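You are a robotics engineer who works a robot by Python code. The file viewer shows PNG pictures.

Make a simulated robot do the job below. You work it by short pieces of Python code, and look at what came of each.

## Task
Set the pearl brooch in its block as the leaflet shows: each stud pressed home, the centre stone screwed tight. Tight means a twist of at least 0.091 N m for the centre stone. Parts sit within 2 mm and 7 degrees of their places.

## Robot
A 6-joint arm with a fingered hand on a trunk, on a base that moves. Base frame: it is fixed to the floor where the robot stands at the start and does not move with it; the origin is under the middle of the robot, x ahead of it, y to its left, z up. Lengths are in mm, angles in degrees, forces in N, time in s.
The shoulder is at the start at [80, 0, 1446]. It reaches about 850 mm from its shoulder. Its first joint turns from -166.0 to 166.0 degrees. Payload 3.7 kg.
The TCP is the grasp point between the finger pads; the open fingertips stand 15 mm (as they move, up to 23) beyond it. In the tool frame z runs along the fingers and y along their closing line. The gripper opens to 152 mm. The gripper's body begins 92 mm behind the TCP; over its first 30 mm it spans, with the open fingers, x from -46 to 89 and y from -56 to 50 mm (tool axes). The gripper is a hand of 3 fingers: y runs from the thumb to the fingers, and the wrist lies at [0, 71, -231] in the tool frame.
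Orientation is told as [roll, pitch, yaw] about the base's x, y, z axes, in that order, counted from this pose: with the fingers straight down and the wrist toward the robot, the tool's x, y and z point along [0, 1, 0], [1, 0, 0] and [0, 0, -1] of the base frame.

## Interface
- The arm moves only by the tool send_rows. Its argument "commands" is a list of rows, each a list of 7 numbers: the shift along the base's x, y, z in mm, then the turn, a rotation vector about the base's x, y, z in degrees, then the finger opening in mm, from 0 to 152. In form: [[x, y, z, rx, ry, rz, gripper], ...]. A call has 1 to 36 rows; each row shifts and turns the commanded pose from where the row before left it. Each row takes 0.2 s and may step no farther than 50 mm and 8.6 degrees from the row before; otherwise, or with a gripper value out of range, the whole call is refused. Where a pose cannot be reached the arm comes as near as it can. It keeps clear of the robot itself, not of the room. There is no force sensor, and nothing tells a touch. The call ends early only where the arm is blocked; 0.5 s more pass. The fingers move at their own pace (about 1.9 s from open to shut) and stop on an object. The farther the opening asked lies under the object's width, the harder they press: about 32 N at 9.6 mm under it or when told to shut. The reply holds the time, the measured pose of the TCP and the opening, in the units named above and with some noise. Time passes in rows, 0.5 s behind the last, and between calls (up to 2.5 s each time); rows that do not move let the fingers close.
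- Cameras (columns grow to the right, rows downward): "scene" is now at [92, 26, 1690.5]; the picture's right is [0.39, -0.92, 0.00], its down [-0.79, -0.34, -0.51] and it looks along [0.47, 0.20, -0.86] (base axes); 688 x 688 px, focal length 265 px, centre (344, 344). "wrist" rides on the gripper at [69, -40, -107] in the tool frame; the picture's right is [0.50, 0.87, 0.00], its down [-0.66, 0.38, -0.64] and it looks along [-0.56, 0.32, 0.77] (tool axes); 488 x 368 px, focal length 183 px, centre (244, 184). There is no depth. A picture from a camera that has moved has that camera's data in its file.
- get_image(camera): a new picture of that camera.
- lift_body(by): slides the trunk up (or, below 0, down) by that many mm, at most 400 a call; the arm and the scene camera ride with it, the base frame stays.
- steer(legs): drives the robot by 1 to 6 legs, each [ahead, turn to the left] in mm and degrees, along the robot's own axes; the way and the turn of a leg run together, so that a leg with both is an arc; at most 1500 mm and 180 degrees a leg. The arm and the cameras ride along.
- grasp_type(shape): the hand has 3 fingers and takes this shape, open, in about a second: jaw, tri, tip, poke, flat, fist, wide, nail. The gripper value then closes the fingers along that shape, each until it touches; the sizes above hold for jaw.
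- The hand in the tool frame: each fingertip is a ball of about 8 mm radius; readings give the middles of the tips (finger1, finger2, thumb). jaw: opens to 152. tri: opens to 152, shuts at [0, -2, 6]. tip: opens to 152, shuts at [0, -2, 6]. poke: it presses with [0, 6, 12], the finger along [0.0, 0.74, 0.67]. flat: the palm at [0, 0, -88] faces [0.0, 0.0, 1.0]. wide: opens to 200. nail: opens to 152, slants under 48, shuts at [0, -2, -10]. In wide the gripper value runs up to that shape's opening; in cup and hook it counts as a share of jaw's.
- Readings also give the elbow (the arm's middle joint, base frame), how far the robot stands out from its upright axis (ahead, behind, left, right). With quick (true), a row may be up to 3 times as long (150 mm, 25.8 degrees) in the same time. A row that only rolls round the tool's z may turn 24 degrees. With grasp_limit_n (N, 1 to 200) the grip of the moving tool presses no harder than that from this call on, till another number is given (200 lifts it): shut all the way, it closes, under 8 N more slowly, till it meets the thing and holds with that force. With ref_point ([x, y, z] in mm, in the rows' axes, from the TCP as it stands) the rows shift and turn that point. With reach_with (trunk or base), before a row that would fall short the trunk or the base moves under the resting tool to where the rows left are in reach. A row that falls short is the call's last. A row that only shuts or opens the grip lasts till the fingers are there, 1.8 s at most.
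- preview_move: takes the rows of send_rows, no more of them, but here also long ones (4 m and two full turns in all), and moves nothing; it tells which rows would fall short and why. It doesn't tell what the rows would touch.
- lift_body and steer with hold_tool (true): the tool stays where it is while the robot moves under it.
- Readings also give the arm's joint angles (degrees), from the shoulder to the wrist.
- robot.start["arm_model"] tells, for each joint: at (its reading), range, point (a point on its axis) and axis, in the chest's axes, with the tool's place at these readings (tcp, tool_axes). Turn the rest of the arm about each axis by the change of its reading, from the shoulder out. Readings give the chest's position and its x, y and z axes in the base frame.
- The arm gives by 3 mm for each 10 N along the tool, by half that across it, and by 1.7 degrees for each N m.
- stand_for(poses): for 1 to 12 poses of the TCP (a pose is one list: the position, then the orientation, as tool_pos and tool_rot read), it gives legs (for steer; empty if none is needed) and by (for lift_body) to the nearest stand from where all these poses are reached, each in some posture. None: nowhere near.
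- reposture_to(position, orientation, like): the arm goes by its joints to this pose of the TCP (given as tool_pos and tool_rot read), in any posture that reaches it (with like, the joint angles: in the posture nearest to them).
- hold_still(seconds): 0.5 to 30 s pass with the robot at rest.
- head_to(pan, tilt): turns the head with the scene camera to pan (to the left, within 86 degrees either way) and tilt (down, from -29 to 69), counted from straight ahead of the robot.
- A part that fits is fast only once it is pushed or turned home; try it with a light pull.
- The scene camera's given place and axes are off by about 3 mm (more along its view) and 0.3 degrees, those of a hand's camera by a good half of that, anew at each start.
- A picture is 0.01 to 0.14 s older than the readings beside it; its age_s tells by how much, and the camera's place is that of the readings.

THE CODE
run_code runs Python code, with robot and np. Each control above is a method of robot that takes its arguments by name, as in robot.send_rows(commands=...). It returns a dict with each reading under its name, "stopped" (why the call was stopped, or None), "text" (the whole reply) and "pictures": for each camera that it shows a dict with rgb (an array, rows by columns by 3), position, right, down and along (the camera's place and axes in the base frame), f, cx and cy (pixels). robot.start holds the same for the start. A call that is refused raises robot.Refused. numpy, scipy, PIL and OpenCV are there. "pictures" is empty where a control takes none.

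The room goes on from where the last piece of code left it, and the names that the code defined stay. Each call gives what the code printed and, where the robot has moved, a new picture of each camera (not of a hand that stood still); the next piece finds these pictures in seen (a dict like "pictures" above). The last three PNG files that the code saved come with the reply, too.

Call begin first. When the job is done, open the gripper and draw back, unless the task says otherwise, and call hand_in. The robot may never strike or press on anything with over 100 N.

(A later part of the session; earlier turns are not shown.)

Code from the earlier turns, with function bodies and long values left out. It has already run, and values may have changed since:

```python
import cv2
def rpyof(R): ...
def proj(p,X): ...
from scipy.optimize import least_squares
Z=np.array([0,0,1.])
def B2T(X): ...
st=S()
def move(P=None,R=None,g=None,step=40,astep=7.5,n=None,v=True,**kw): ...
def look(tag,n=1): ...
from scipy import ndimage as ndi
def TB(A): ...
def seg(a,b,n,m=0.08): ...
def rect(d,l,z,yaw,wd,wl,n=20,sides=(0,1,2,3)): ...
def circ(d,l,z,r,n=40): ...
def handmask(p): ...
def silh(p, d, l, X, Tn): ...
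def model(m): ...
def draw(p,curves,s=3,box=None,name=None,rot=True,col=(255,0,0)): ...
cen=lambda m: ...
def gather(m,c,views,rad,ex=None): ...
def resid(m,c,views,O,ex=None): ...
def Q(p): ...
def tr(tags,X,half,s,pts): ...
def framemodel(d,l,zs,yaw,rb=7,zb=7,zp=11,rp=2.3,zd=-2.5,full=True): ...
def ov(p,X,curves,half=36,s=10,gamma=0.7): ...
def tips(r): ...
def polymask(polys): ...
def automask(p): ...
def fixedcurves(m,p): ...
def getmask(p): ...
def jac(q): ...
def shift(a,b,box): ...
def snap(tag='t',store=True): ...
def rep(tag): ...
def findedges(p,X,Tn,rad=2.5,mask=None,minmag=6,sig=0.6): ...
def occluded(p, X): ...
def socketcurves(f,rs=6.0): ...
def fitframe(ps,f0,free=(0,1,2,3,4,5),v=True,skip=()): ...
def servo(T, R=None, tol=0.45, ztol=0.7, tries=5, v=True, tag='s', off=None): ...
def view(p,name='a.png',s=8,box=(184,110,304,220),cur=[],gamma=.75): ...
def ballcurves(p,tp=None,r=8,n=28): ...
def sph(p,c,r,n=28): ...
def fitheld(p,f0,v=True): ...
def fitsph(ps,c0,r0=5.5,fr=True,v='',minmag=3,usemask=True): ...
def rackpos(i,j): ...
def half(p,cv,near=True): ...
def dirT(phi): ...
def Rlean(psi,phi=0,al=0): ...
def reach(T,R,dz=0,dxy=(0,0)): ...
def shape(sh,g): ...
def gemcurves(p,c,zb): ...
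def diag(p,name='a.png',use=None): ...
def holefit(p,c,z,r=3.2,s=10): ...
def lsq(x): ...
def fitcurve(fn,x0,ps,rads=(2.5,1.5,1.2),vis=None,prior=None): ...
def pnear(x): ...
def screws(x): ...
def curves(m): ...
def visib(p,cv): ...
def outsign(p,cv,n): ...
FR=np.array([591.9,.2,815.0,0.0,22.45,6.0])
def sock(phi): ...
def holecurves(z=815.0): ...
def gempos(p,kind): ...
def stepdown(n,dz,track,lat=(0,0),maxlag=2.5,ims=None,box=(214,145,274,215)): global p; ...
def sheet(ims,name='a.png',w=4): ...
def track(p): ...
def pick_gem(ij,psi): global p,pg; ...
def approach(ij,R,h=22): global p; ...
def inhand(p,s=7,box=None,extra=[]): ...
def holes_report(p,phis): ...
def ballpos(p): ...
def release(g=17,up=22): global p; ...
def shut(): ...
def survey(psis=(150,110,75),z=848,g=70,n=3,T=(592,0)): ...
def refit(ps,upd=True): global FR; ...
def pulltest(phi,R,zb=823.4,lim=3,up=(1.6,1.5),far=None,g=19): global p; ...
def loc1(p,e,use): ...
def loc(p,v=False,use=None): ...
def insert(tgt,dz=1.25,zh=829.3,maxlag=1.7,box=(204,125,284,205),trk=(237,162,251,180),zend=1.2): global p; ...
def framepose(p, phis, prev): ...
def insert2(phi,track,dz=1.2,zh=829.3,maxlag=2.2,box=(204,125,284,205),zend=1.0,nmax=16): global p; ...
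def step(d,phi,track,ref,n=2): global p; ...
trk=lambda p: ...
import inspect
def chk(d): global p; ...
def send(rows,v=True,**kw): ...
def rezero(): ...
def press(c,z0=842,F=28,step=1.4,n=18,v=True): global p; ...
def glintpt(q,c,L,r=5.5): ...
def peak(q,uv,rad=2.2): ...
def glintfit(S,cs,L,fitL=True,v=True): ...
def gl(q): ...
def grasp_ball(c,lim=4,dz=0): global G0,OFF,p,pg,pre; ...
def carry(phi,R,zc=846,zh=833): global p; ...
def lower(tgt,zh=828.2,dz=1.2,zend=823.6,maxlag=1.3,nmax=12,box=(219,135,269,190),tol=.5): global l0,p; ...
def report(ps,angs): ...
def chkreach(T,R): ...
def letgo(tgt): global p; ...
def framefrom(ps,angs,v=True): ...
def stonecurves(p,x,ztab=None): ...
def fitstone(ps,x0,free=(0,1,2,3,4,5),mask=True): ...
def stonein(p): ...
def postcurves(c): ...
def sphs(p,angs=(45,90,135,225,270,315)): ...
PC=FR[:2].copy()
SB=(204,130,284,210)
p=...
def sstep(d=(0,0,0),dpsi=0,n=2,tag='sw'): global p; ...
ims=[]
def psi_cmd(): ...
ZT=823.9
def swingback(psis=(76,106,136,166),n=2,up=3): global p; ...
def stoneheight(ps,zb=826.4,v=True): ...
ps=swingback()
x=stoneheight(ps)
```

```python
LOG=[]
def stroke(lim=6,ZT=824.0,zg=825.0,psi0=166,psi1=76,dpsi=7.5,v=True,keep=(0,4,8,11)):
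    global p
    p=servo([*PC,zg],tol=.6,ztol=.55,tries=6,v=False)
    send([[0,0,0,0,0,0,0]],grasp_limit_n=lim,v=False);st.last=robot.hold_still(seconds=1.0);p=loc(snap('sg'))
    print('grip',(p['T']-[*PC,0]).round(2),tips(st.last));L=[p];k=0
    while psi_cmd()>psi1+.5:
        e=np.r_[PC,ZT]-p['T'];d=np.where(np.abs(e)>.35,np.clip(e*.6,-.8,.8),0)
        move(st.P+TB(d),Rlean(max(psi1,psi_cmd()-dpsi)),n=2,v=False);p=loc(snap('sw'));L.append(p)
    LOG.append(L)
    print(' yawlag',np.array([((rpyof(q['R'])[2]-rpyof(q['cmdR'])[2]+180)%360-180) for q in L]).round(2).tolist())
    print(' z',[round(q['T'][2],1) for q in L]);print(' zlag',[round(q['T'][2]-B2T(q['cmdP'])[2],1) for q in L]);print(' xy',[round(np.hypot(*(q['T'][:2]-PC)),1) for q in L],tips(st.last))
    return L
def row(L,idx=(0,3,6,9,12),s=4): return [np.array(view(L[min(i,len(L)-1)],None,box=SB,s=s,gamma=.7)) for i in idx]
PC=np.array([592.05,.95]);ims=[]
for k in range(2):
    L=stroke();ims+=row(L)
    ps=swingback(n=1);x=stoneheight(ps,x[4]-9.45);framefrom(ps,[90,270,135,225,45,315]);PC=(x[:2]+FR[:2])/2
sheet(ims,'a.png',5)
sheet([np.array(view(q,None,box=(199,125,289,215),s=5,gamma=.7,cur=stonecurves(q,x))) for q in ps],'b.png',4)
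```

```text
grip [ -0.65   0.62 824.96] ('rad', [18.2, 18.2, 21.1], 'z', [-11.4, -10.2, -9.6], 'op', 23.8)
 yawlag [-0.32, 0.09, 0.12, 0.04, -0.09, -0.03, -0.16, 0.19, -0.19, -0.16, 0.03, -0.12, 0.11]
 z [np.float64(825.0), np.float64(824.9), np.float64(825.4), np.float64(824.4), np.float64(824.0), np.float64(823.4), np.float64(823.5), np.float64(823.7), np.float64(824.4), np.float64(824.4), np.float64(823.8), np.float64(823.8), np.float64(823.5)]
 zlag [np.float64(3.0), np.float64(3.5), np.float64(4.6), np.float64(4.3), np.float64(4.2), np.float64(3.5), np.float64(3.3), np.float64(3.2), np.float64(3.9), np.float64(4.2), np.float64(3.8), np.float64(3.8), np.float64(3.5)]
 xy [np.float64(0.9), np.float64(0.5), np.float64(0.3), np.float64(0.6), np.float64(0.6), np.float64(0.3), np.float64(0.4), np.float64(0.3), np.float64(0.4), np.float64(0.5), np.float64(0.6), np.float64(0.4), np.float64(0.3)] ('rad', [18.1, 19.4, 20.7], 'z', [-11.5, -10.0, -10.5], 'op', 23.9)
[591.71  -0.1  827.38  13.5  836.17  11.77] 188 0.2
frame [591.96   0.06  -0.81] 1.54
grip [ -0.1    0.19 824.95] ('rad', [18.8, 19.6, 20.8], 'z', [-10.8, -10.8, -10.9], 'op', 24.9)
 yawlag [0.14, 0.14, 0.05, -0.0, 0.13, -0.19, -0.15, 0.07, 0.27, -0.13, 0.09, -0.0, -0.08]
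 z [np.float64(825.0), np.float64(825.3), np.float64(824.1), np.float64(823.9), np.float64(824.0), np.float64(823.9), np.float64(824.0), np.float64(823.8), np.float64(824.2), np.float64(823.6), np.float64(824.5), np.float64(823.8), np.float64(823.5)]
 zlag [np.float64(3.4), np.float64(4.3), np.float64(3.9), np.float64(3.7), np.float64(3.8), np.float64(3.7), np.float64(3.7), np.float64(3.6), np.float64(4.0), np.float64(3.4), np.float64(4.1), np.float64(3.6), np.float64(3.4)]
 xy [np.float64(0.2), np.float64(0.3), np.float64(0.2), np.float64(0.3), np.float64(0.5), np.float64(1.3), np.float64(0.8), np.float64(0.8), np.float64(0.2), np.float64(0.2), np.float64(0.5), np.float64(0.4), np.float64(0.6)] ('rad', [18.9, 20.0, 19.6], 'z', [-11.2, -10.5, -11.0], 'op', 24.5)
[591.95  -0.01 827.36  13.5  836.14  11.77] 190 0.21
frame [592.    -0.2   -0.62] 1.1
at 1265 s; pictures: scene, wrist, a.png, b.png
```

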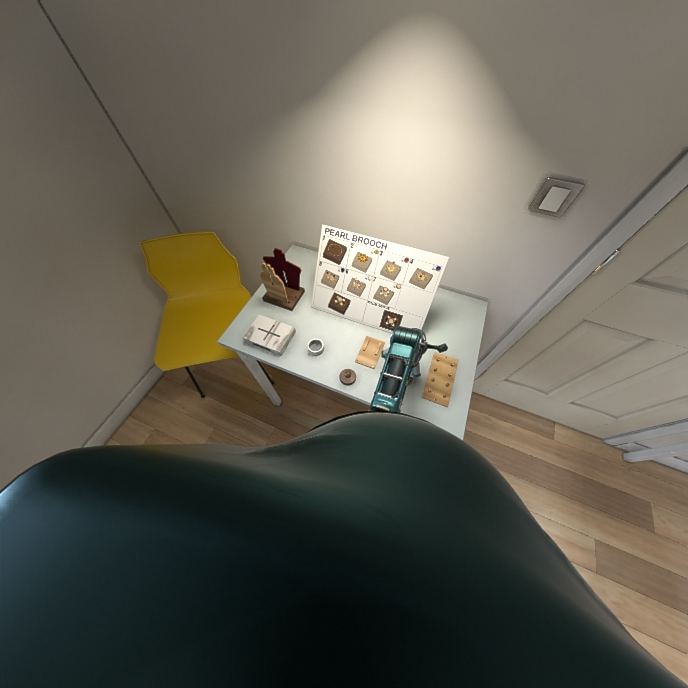

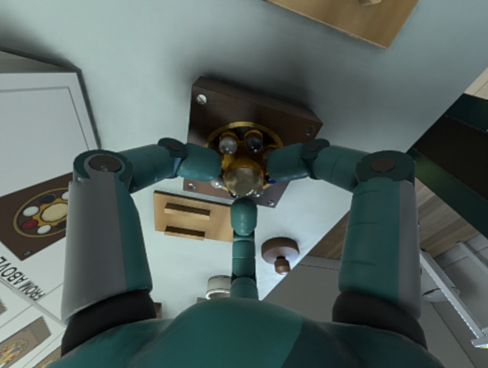

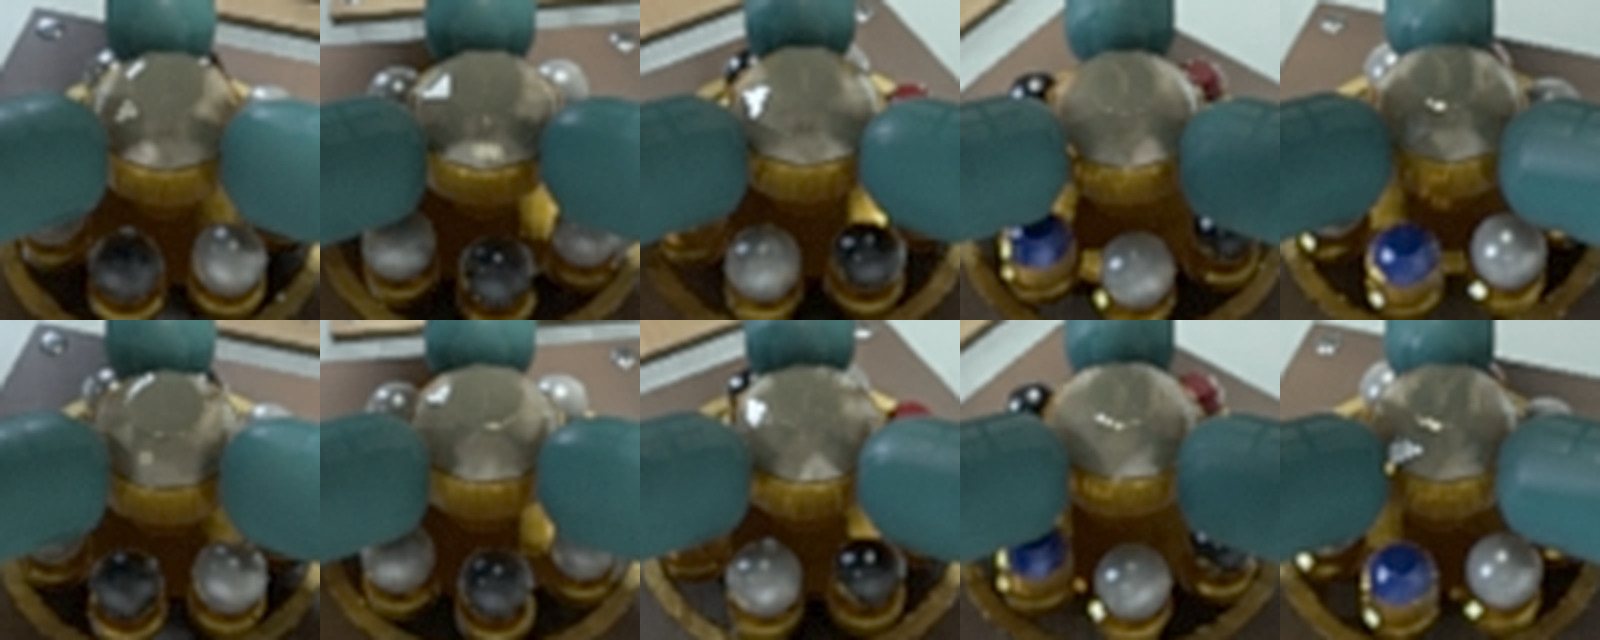

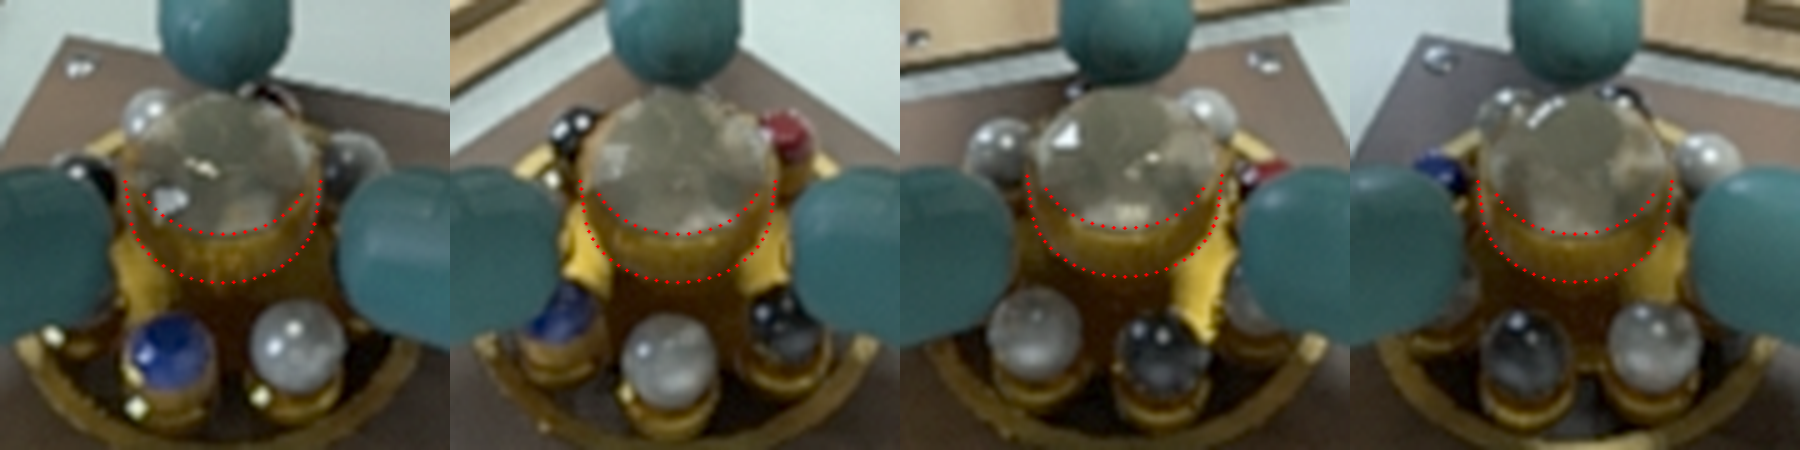

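```python
src=inspect.getsource(stroke).replace("[round(q['T'][2],1) for q in L]","np.array([q['T'][2] for q in L]).round(1).tolist()").replace("[round(q['T'][2]-B2T(q['cmdP'])[2],1) for q in L]","np.array([q['T'][2]-B2T(q['cmdP'])[2] for q in L]).round(1).tolist()").replace("[round(np.hypot(*(q['T'][:2]-PC)),1) for q in L]","np.max([np.hypot(*(q['T'][:2]-PC)) for q in L]).round(1)");exec(src)
ims=[]
for k in range(4):
    L=stroke(zg=825.2);ims+=row(L)
    ps=swingback(n=1);x=stoneheight(ps,x[4]-9.45);framefrom(ps,[90,270,135,225,45,315]);PC=(x[:2]+FR[:2])/2
sheet(ims,'a.png',5)
sheet([np.array(view(q,None,box=(199,125,289,215),s=5,gamma=.7,cur=stonecurves(q,x))) for q in ps],'b.png',4)
```

```text
grip [  0.14  -0.25 826.15] ('rad', [18.2, 19.5, 20.5], 'z', [-10.8, -11.2, -11.0], 'op', 23.9)
 yawlag [-0.14, -0.04, 0.03, 0.28, 0.44, 0.02, -0.23, 0.02, 0.13, 0.24, 0.03, 0.01, 0.02]
 z [826.2, 826.1, 825.8, 825.7, 825.3, 824.0, 823.2, 823.4, 823.5, 823.9, 823.6, 824.0, 823.9]
 zlag [4.0, 4.8, 5.3, 5.9, 6.3, 5.8, 5.0, 4.7, 4.4, 4.6, 4.2, 4.4, 4.3]
 xy 0.5 ('rad', [18.2, 20.3, 19.9], 'z', [-10.0, -10.8, -10.6], 'op', 23.9)
[591.47  -0.48 827.13  13.5  835.79  11.77] 199 0.22
frame [591.73  -0.42   0.52] 1.24
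grip [ -0.2   -0.05 826.27] ('rad', [18.5, 20.0, 19.9], 'z', [-10.8, -10.5, -9.9], 'op', 23.7)
 yawlag [0.09, -0.14, -0.1, -0.01, 0.1, -0.15, -0.07, -0.1, -0.16, -0.01, -0.03, -0.12, 0.11]
 z [826.3, 826.0, 825.8, 826.1, 825.2, 824.1, 824.1, 823.4, 823.6, 823.3, 823.6, 823.7, 823.8]
 zlag [3.6, 4.2, 4.8, 5.8, 5.8, 5.4, 5.3, 4.7, 4.6, 4.0, 3.9, 3.8, 3.8]
 xy 0.7 ('rad', [18.8, 19.3, 20.1], 'z', [-9.8, -10.9, -9.5], 'op', 23.2)
[591.38  -0.69 827.36  13.5  835.94  11.77] 193 0.25
frame [591.72  -0.67  -0.24] 1.19
grip [ -0.65  -0.   825.76] ('rad', [17.8, 19.8, 20.6], 'z', [-9.9, -10.3, -11.4], 'op', 23.0)
 yawlag [-0.29, 0.28, -0.04, 0.24, 0.01, 0.01, 0.07, 0.19, -0.17, 0.13, 0.19, 0.03, -0.06]
 z [825.8, 825.2, 825.0, 824.4, 824.4, 824.1, 823.3, 822.9, 823.7, 823.4, 824.7, 824.0, 824.2]
 zlag [3.6, 3.9, 4.4, 4.4, 4.7, 4.6, 3.8, 2.9, 3.1, 2.8, 3.7, 3.5, 3.7]
 xy 0.8 ('rad', [17.8, 19.6, 20.2], 'z', [-10.2, -10.3, -11.2], 'op', 23.5)
[591.98  -0.57 826.7   13.5  835.45  11.77] 185 0.23
frame [591.87  -0.79   2.06] 0.5
grip [ -0.19   0.01 826.49] ('rad', [18.6, 19.2, 20.1], 'z', [-10.5, -11.0, -10.9], 'op', 23.2)
 yawlag [0.06, 0.08, -0.05, 0.17, -0.05, -0.15, -0.0, 0.11, 0.19, -0.25, 0.1, 0.11, 0.05]
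 z [826.5, 826.1, 826.1, 826.0, 825.5, 824.7, 824.8, 824.5, 824.2, 823.0, 822.6, 823.3, 823.3]
 zlag [4.4, 4.8, 5.5, 6.3, 6.5, 6.6, 7.1, 7.3, 7.3, 6.1, 5.1, 5.0, 4.6]
 xy 0.9 ('rad', [18.1, 20.1, 19.7], 'z', [-11.2, -11.4, -11.6], 'op', 24.0)
[592.6   -0.48 826.6   13.5  835.31  11.77] 175 0.23
frame [592.79  -0.56   0.78] 1.29
at 1352 s; pictures: scene, wrist, a.png, b.png
```

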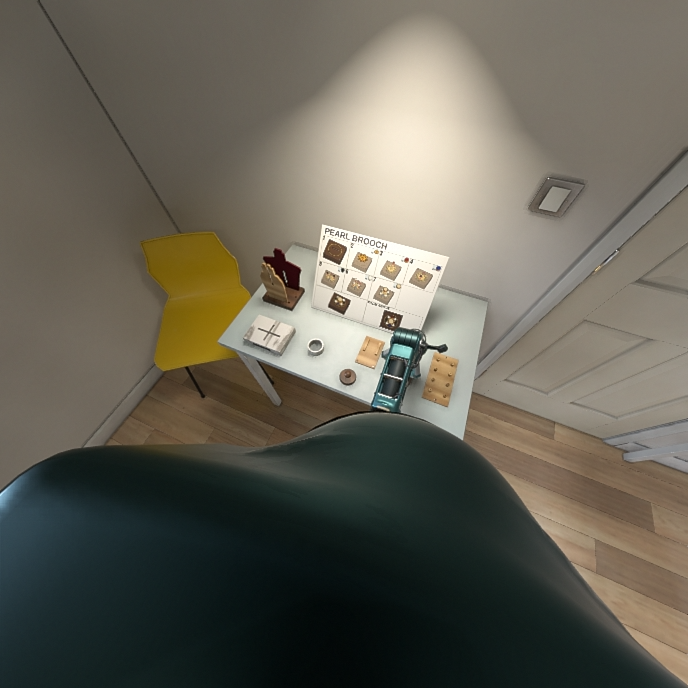

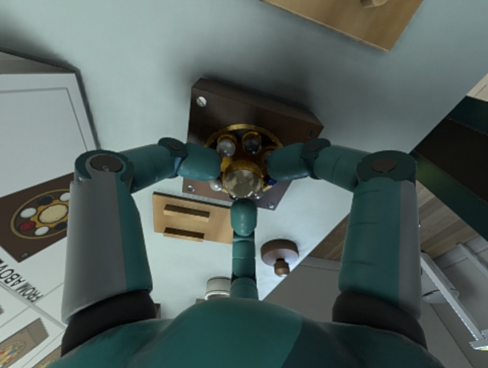

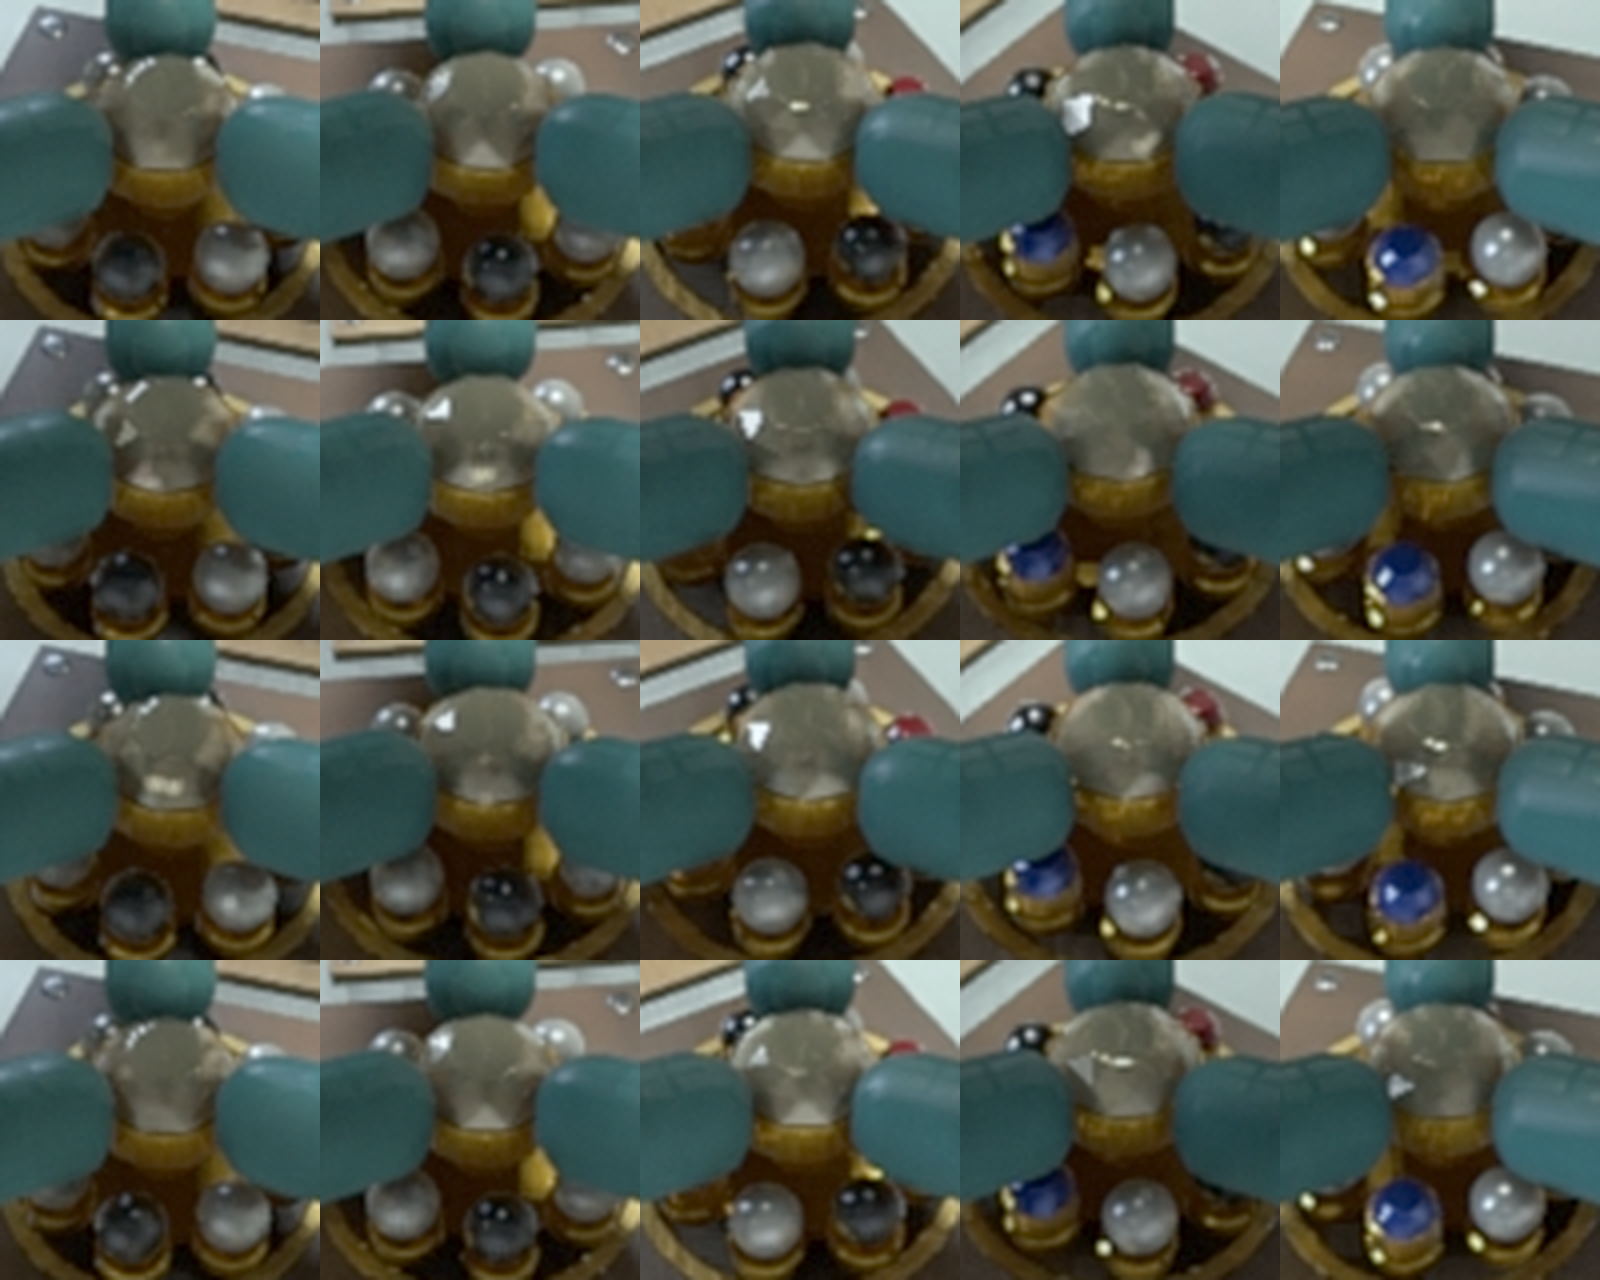

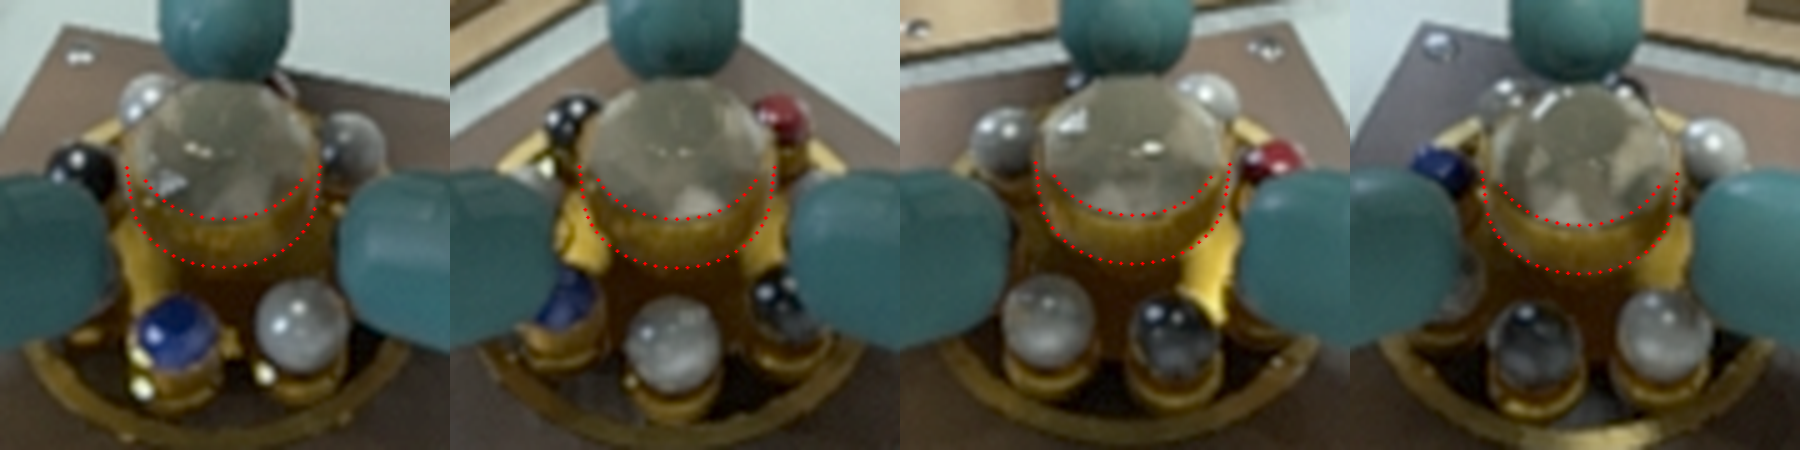

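```python
def stroke(lim=5,zg=824.3,psi0=166,psi1=76,dpsi=7.5,zlo=823.7,zhi=825.0,maxlag=None):
    global p
    p=servo([*PC,zg],tol=.6,ztol=.5,tries=6,v=False)
    send([[0,0,0,0,0,0,0]],grasp_limit_n=lim,v=False);st.last=robot.hold_still(seconds=1.0);p=loc(snap('sg'))
    print('grip',(p['T']-[*PC,0]).round(2),tips(st.last));L=[p]
    while psi_cmd()>psi1+.5:
        e=np.r_[PC,np.clip(p['T'][2],zlo+.2,zhi)]-p['T'];d=np.where(np.abs(e)>[.4,.4,.2],np.clip(e*[.5,.5,.8],[-.6,-.6,-.3],[.6,.6,1.]),0)
        move(st.P+TB(d),Rlean(max(psi1,psi_cmd()-dpsi)),n=2,v=False);p=loc(snap('sw'));L.append(p)
    LOG.append(L)
    print(' yawlag',yawlag(L).round(2).tolist(),'mean',yawlag(L)[1:].mean().round(3))
    print(' z',np.array([q['T'][2] for q in L]).round(1).tolist(),'xy',np.max([np.hypot(*(q['T'][:2]-PC)) for q in L]).round(1),tips(st.last))
    return L
def yawlag(L): return np.array([((rpyof(q['R'])[2]-rpyof(q['cmdR'])[2]+180)%360-180) for q in L])
print([yawlag(L)[1:].mean().round(3) for L in LOG])
PC=np.array([592.25,.3]);BACK=[ps];HH=[]
def batch(n,lim=5,zstop=833.7):
    global x,ps,ims
    ims=[]
    for k in range(n):
        L=stroke(lim);ims+=row(L)
        ps=swingback(n=1,up=2.5);BACK.append(ps);x=stoneheight(ps,x[4]-9.6);HH.append(x);framefrom(ps,[90,270,135,225,45,315])
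        if x[4]<zstop or yawlag(L)[-6:].mean()>.17: print('check');break
    sheet(ims[-20:],'a.png',5)
    sheet([np.array(view(q,None,box=(199,125,289,215),s=5,gamma=.7,cur=stonecurves(q,x))) for q in ps],'b.png',4)
batch(5)
```

```text
[np.float64(-0.013), np.float64(0.016), np.float64(0.079), np.float64(-0.056), np.float64(0.074), np.float64(0.028)]
grip [ -0.27  -0.49 824.23] ('rad', [18.3, 19.5, 21.4], 'z', [-11.5, -11.6, -10.1], 'op', 24.4)
 yawlag [0.14, 0.12, 0.06, -0.03, 0.1, 0.17, 0.14, -0.07, 0.16, -0.1, 0.33, 0.09, -0.03] mean 0.079
 z [824.2, 824.3, 825.1, 825.5, 825.5, 825.4, 825.5, 825.3, 825.6, 825.2, 825.6, 825.5, 825.5] xy 1.1 ('rad', [18.8, 19.2, 20.2], 'z', [-11.3, -10.3, -10.4], 'op', 24.0)
[592.13  -0.02 826.35  13.5  835.12  11.77] 187 0.22
frame [592.41   0.32  -1.48] 0.39
grip [ -0.53  -0.25 825.11] ('rad', [19.2, 19.9, 20.6], 'z', [-9.4, -9.8, -9.8], 'op', 24.3)
 yawlag [0.1, 0.08, 0.02, 0.0, 0.01, -0.12, 0.1, 0.08, 0.18, -0.05, 0.11, 0.08, 0.12] mean 0.052
 z [825.1, 825.4, 825.7, 825.8, 825.6, 825.8, 825.7, 825.5, 825.5, 825.5, 825.5, 825.9, 825.5] xy 0.6 ('rad', [19.6, 18.6, 20.8], 'z', [-10.4, -10.8, -10.7], 'op', 24.3)
[592.08   0.04 826.11  13.5  834.9   11.77] 201 0.24
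frame [592.19   0.05  -1.39] 1.14
grip [ -0.31  -0.25 824.55] ('rad', [18.2, 19.9, 20.5], 'z', [-9.7, -9.6, -10.4], 'op', 23.4)
 yawlag [-0.02, 0.04, 0.25, -0.01, -0.01, 0.06, 0.08, -0.13, -0.04, 0.15, -0.03, 0.15, 0.23] mean 0.062
 z [824.6, 824.9, 825.2, 825.2, 825.7, 825.5, 825.1, 825.1, 825.2, 825.2, 825.2, 825.3, 825.4] xy 0.4 ('rad', [18.6, 20.2, 19.9], 'z', [-11.1, -10.7, -10.8], 'op', 23.4)
[592.25  -0.15 825.93  13.5  834.68  11.77] 190 0.23
frame [592.5    0.04  -0.78] 0.85
grip [  0.16   0.91 825.09] ('rad', [20.3, 18.4, 19.4], 'z', [-11.5, -9.1, -9.9], 'op', 24.2)
 yawlag [0.05, -0.09, 0.04, 0.13, -0.05, 0.14, 0.07, -0.04, 0.07, 0.1, 0.04, -0.13, -0.04] mean 0.021
 z [825.1, 825.3, 825.7, 825.9, 826.0, 826.1, 825.8, 825.6, 825.5, 825.6, 825.8, 825.6, 825.3] xy 0.9 ('rad', [20.3, 18.4, 19.8], 'z', [-11.0, -11.1, -11.1], 'op', 24.6)
[591.4   -0.5  825.82  13.5  834.68  11.77] 193 0.22
frame [591.69  -0.4    0.13] 1.04
grip [ -0.6    0.44 824.06] ('rad', [18.8, 18.1, 21.0], 'z', [-10.8, -10.8, -9.9], 'op', 24.1)
 yawlag [-0.16, -0.21, -0.09, -0.18, 0.11, -0.17, 0.03, 0.26, 0.06, 0.14, -0.05, 0.02, 0.17] mean 0.006
 z [824.1, 824.0, 824.5, 824.5, 824.7, 824.5, 824.9, 825.1, 824.9, 825.2, 825.0, 825.2, 825.1] xy 0.7 ('rad', [18.6, 17.9, 20.0], 'z', [-11.1, -11.4, -11.1], 'op', 23.8)
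[592.6   -0.29 825.39  13.5  834.24  11.77] 196 0.24
frame [593.04  -0.23  -0.29] 1.15
at 1465 s; pictures: scene, wrist, a.png, b.png
```

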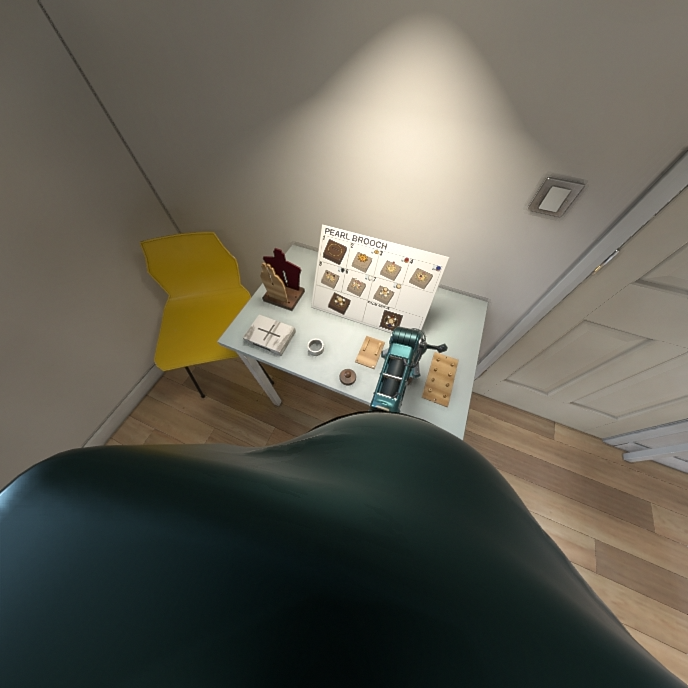

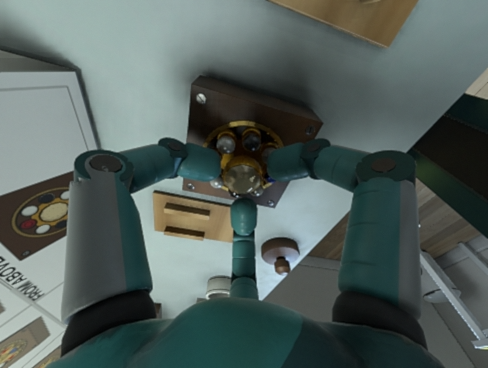

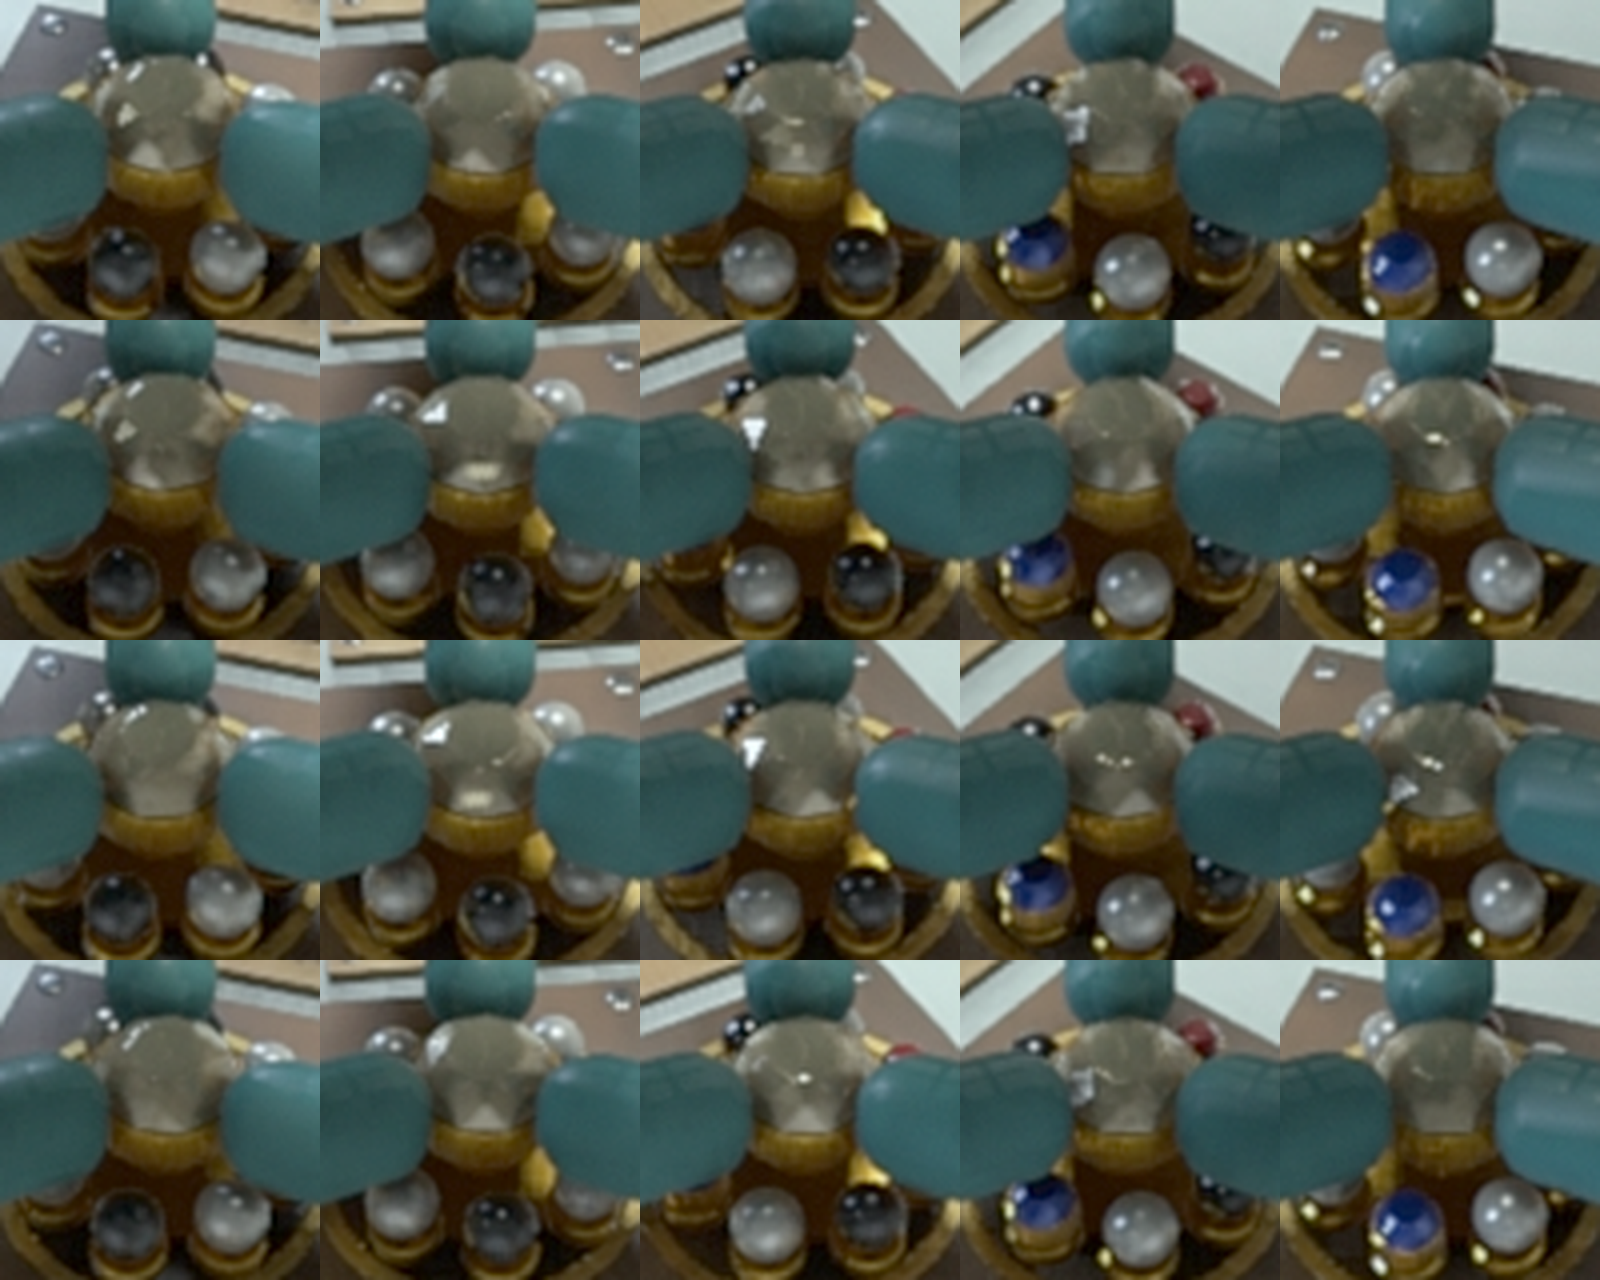

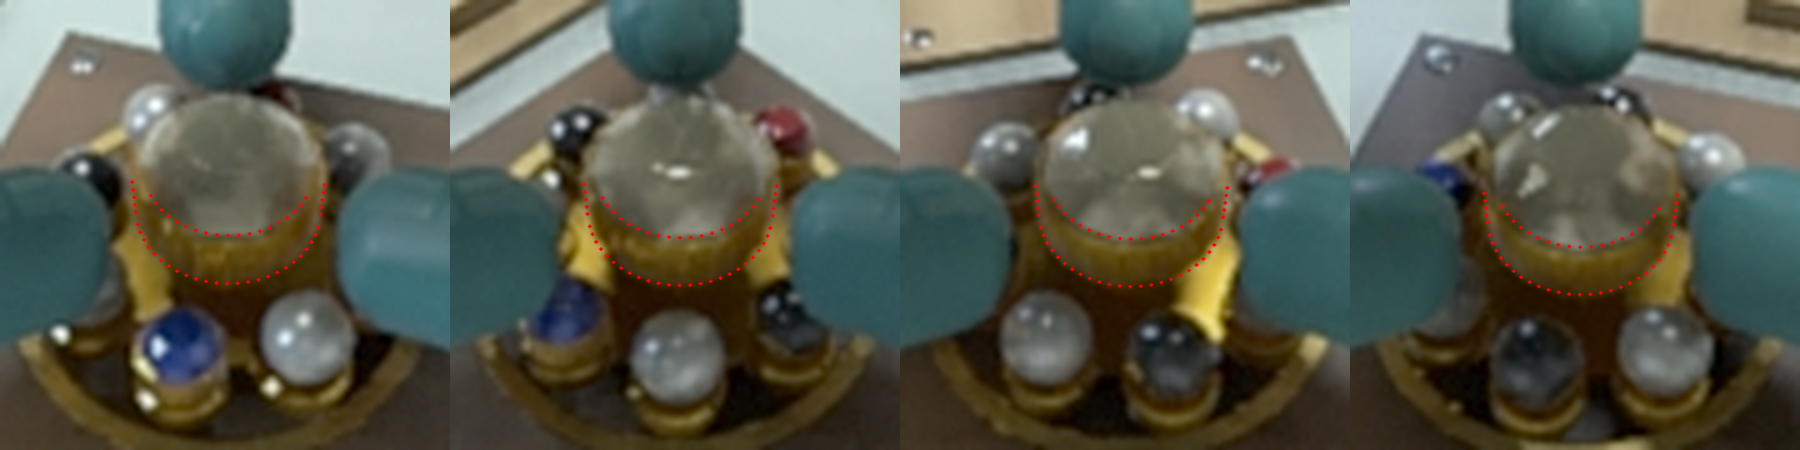

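```python
batch(4,zstop=833.2)
```

```text
grip [ -0.68  -0.04 825.23] ('rad', [18.2, 18.8, 20.8], 'z', [-9.7, -11.3, -11.1], 'op', 23.8)
 yawlag [-0.14, 0.01, 0.08, 0.14, 0.16, 0.16, -0.1, 0.12, 0.0, -0.03, -0.23, -0.0, -0.12] mean 0.016
 z [825.2, 824.8, 825.0, 825.5, 825.5, 825.0, 825.0, 824.8, 824.7, 824.9, 825.0, 825.4, 825.0] xy 0.8 ('rad', [18.9, 18.1, 21.7], 'z', [-10.4, -11.6, -10.8], 'op', 24.2)
[592.65  -0.25 825.15  13.5  834.01  11.77] 189 0.22
frame [593.12   0.04   0.05] 1.28
grip [ -0.01  -0.12 824.96] ('rad', [18.4, 18.3, 20.8], 'z', [-10.1, -10.1, -10.9], 'op', 23.5)
 yawlag [-0.34, -0.07, 0.12, 0.17, 0.08, 0.01, 0.1, 0.03, 0.22, -0.15, 0.03, 0.02, 0.03] mean 0.048
 z [825.0, 825.1, 825.9, 825.8, 826.3, 826.2, 826.0, 825.9, 826.2, 826.3, 826.5, 826.7, 826.5] xy 0.9 ('rad', [17.7, 20.7, 19.0], 'z', [-11.1, -10.9, -11.3], 'op', 24.1)
[592.04   0.06 825.29  13.5  834.15  11.77] 195 0.22
frame [592.38   0.38  -1.91] 1.43
grip [ -0.24  -0.08 824.37] ('rad', [20.1, 20.7, 20.4], 'z', [-10.6, -9.6, -11.4], 'op', 24.0)
 yawlag [-0.15, -0.18, 0.1, 0.33, 0.09, -0.12, -0.12, 0.12, 0.25, 0.38, 0.0, 0.38, -0.09] mean 0.097
 z [824.4, 824.6, 825.2, 825.6, 825.6, 825.9, 825.9, 826.2, 826.7, 826.5, 826.7, 826.5, 826.5] xy 0.8 ('rad', [19.4, 18.5, 20.6], 'z', [-11.2, -11.4, -10.8], 'op', 24.3)
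[591.99  -0.   825.41  13.5  834.19  11.77] 191 0.23
frame [592.44   0.17  -1.65] 1.14
check
at 1533 s; pictures: scene, wrist, a.png, b.png
```

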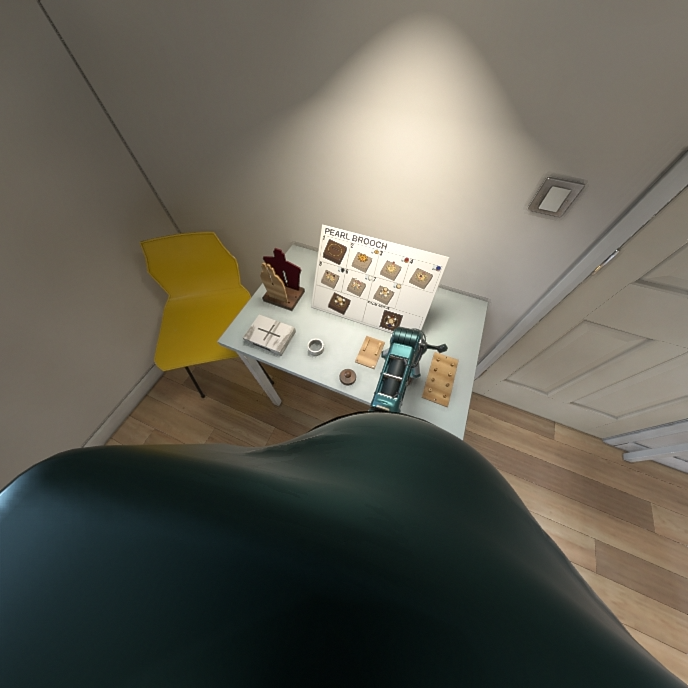

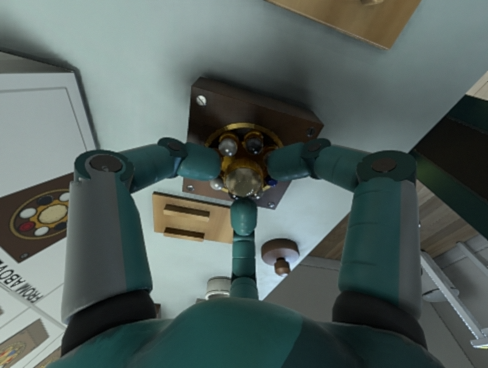

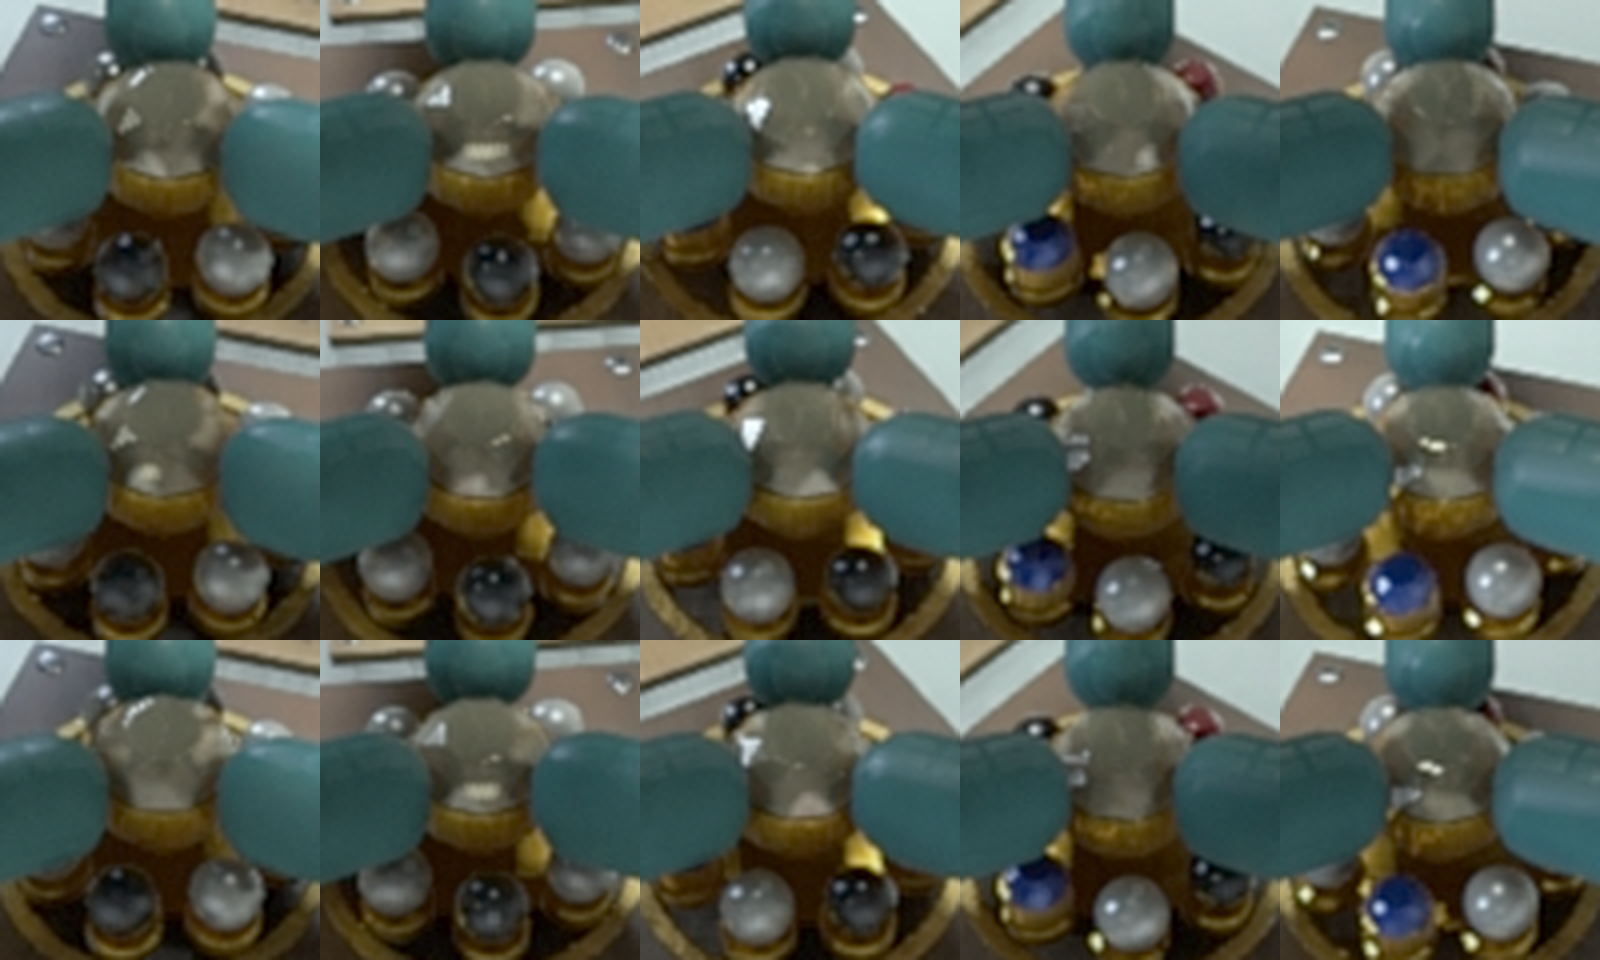

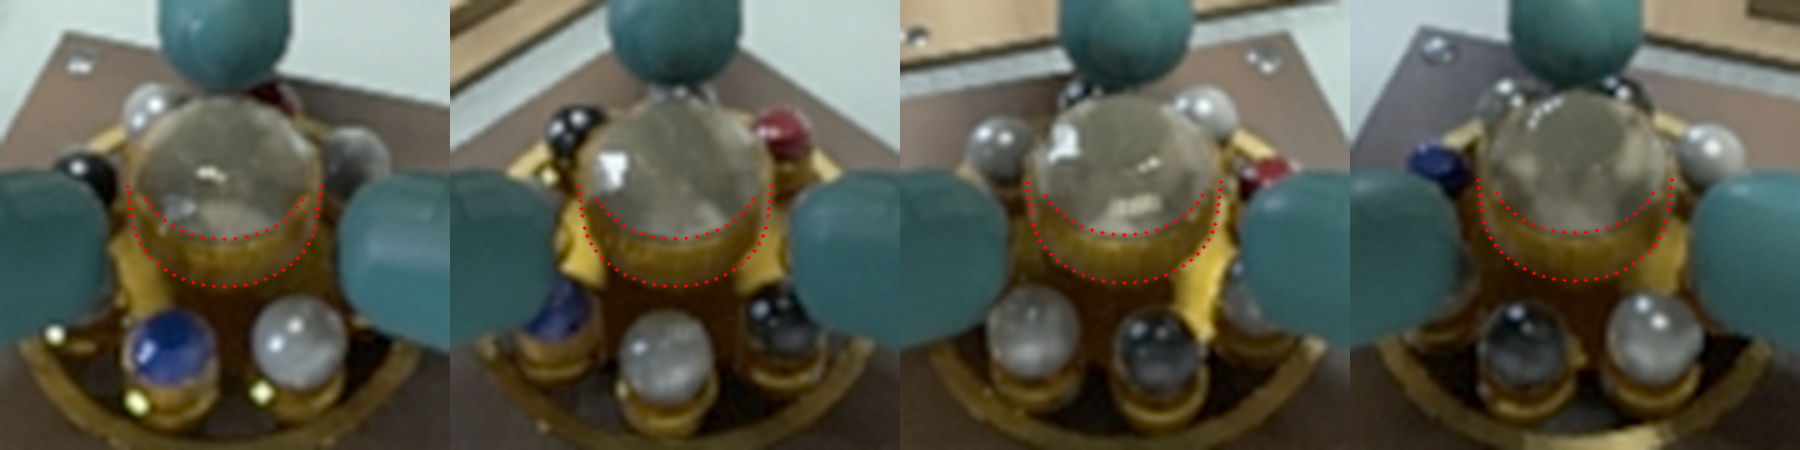

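```python
def girdle(p,x,span=62):
    q=Q(p);C=B2T(q['position']);az=np.arctan2(C[1]-x[1],C[0]-x[0]);a=az+np.radians(np.arange(-span,span+.1,3))
    rr=np.arange(9.6,14.0,.05);X=np.stack([x[0]+np.outer(np.cos(a),rr),x[1]+np.outer(np.sin(a),rr),np.full((len(a),len(rr)),x[4])],-1)
    uv=proj(q,TB(X.reshape(-1,3))).reshape(len(a),len(rr),2)-.5
    im=q['rgb'].astype(np.float32);pr=cv2.remap(im,uv[...,0].astype(np.float32),uv[...,1].astype(np.float32),cv2.INTER_CUBIC)
    g=-ndi.gaussian_filter1d(pr[...,2],5,axis=1,order=1);g=g/np.maximum(pr[:,:10,2].mean(1),20)[:,None]
    i=g.argmax(1);ok=(i>3)&(i<len(rr)-4)
    return a[ok],rr[i[ok]],az
def stoneangle(ps,x,N=10,span=62):
    G=[girdle(p,x,span) for p in ps];A=[];b=[];n=len(G)
    for k,(a,r,az) in enumerate(G):
        M=np.zeros((len(a),2+3*n));M[:,0]=np.cos(N*a);M[:,1]=np.sin(N*a);M[:,2+3*k]=1;M[:,3+3*k]=np.cos(a-az);M[:,4+3*k]=np.sin(a-az);A.append(M);b.append(r)
    A=np.vstack(A);b=np.concatenate(b);s=least_squares(lambda y:A@y-b,np.linalg.lstsq(A,b,rcond=None)[0],loss='soft_l1',f_scale=.1).x
    return np.degrees(np.arctan2(s[1],s[0]))/N%(360/N),np.hypot(s[0],s[1])
for N in (8,10,12): print(N,[tuple(np.round(stoneangle(b,h,N),2).tolist()) for b,h in zip(BACK[1:],HH)])
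for b,h in zip(BACK[-3:],HH[-3:]): print([np.round(stoneangle([q],h),2).tolist() for q in b])
```

```text
8 [(35.72, 0.03), (23.34, 0.06), (3.85, 0.03), (9.67, 0.03), (26.44, 0.09), (20.76, 0.04), (4.75, 0.03), (6.01, 0.04)]
10 [(2.29, 0.11), (31.44, 0.12), (17.93, 0.19), (11.87, 0.15), (33.62, 0.16), (29.31, 0.13), (14.39, 0.14), (15.55, 0.18)]
12 [(3.97, 0.08), (7.24, 0.04), (28.55, 0.03), (1.8, 0.03), (4.23, 0.06), (28.2, 0.1), (15.23, 0.05), (28.5, 0.02)]
[[29.28, 0.17], [28.76, 0.2], [28.16, 0.11], [32.49, 0.06]]
[[22.92, 0.09], [13.99, 0.19], [14.98, 0.18], [12.72, 0.15]]
[[22.69, 0.11], [14.74, 0.21], [16.61, 0.2], [13.29, 0.2]]
at 1533 s; pictures: none, as the robot has not moved
```

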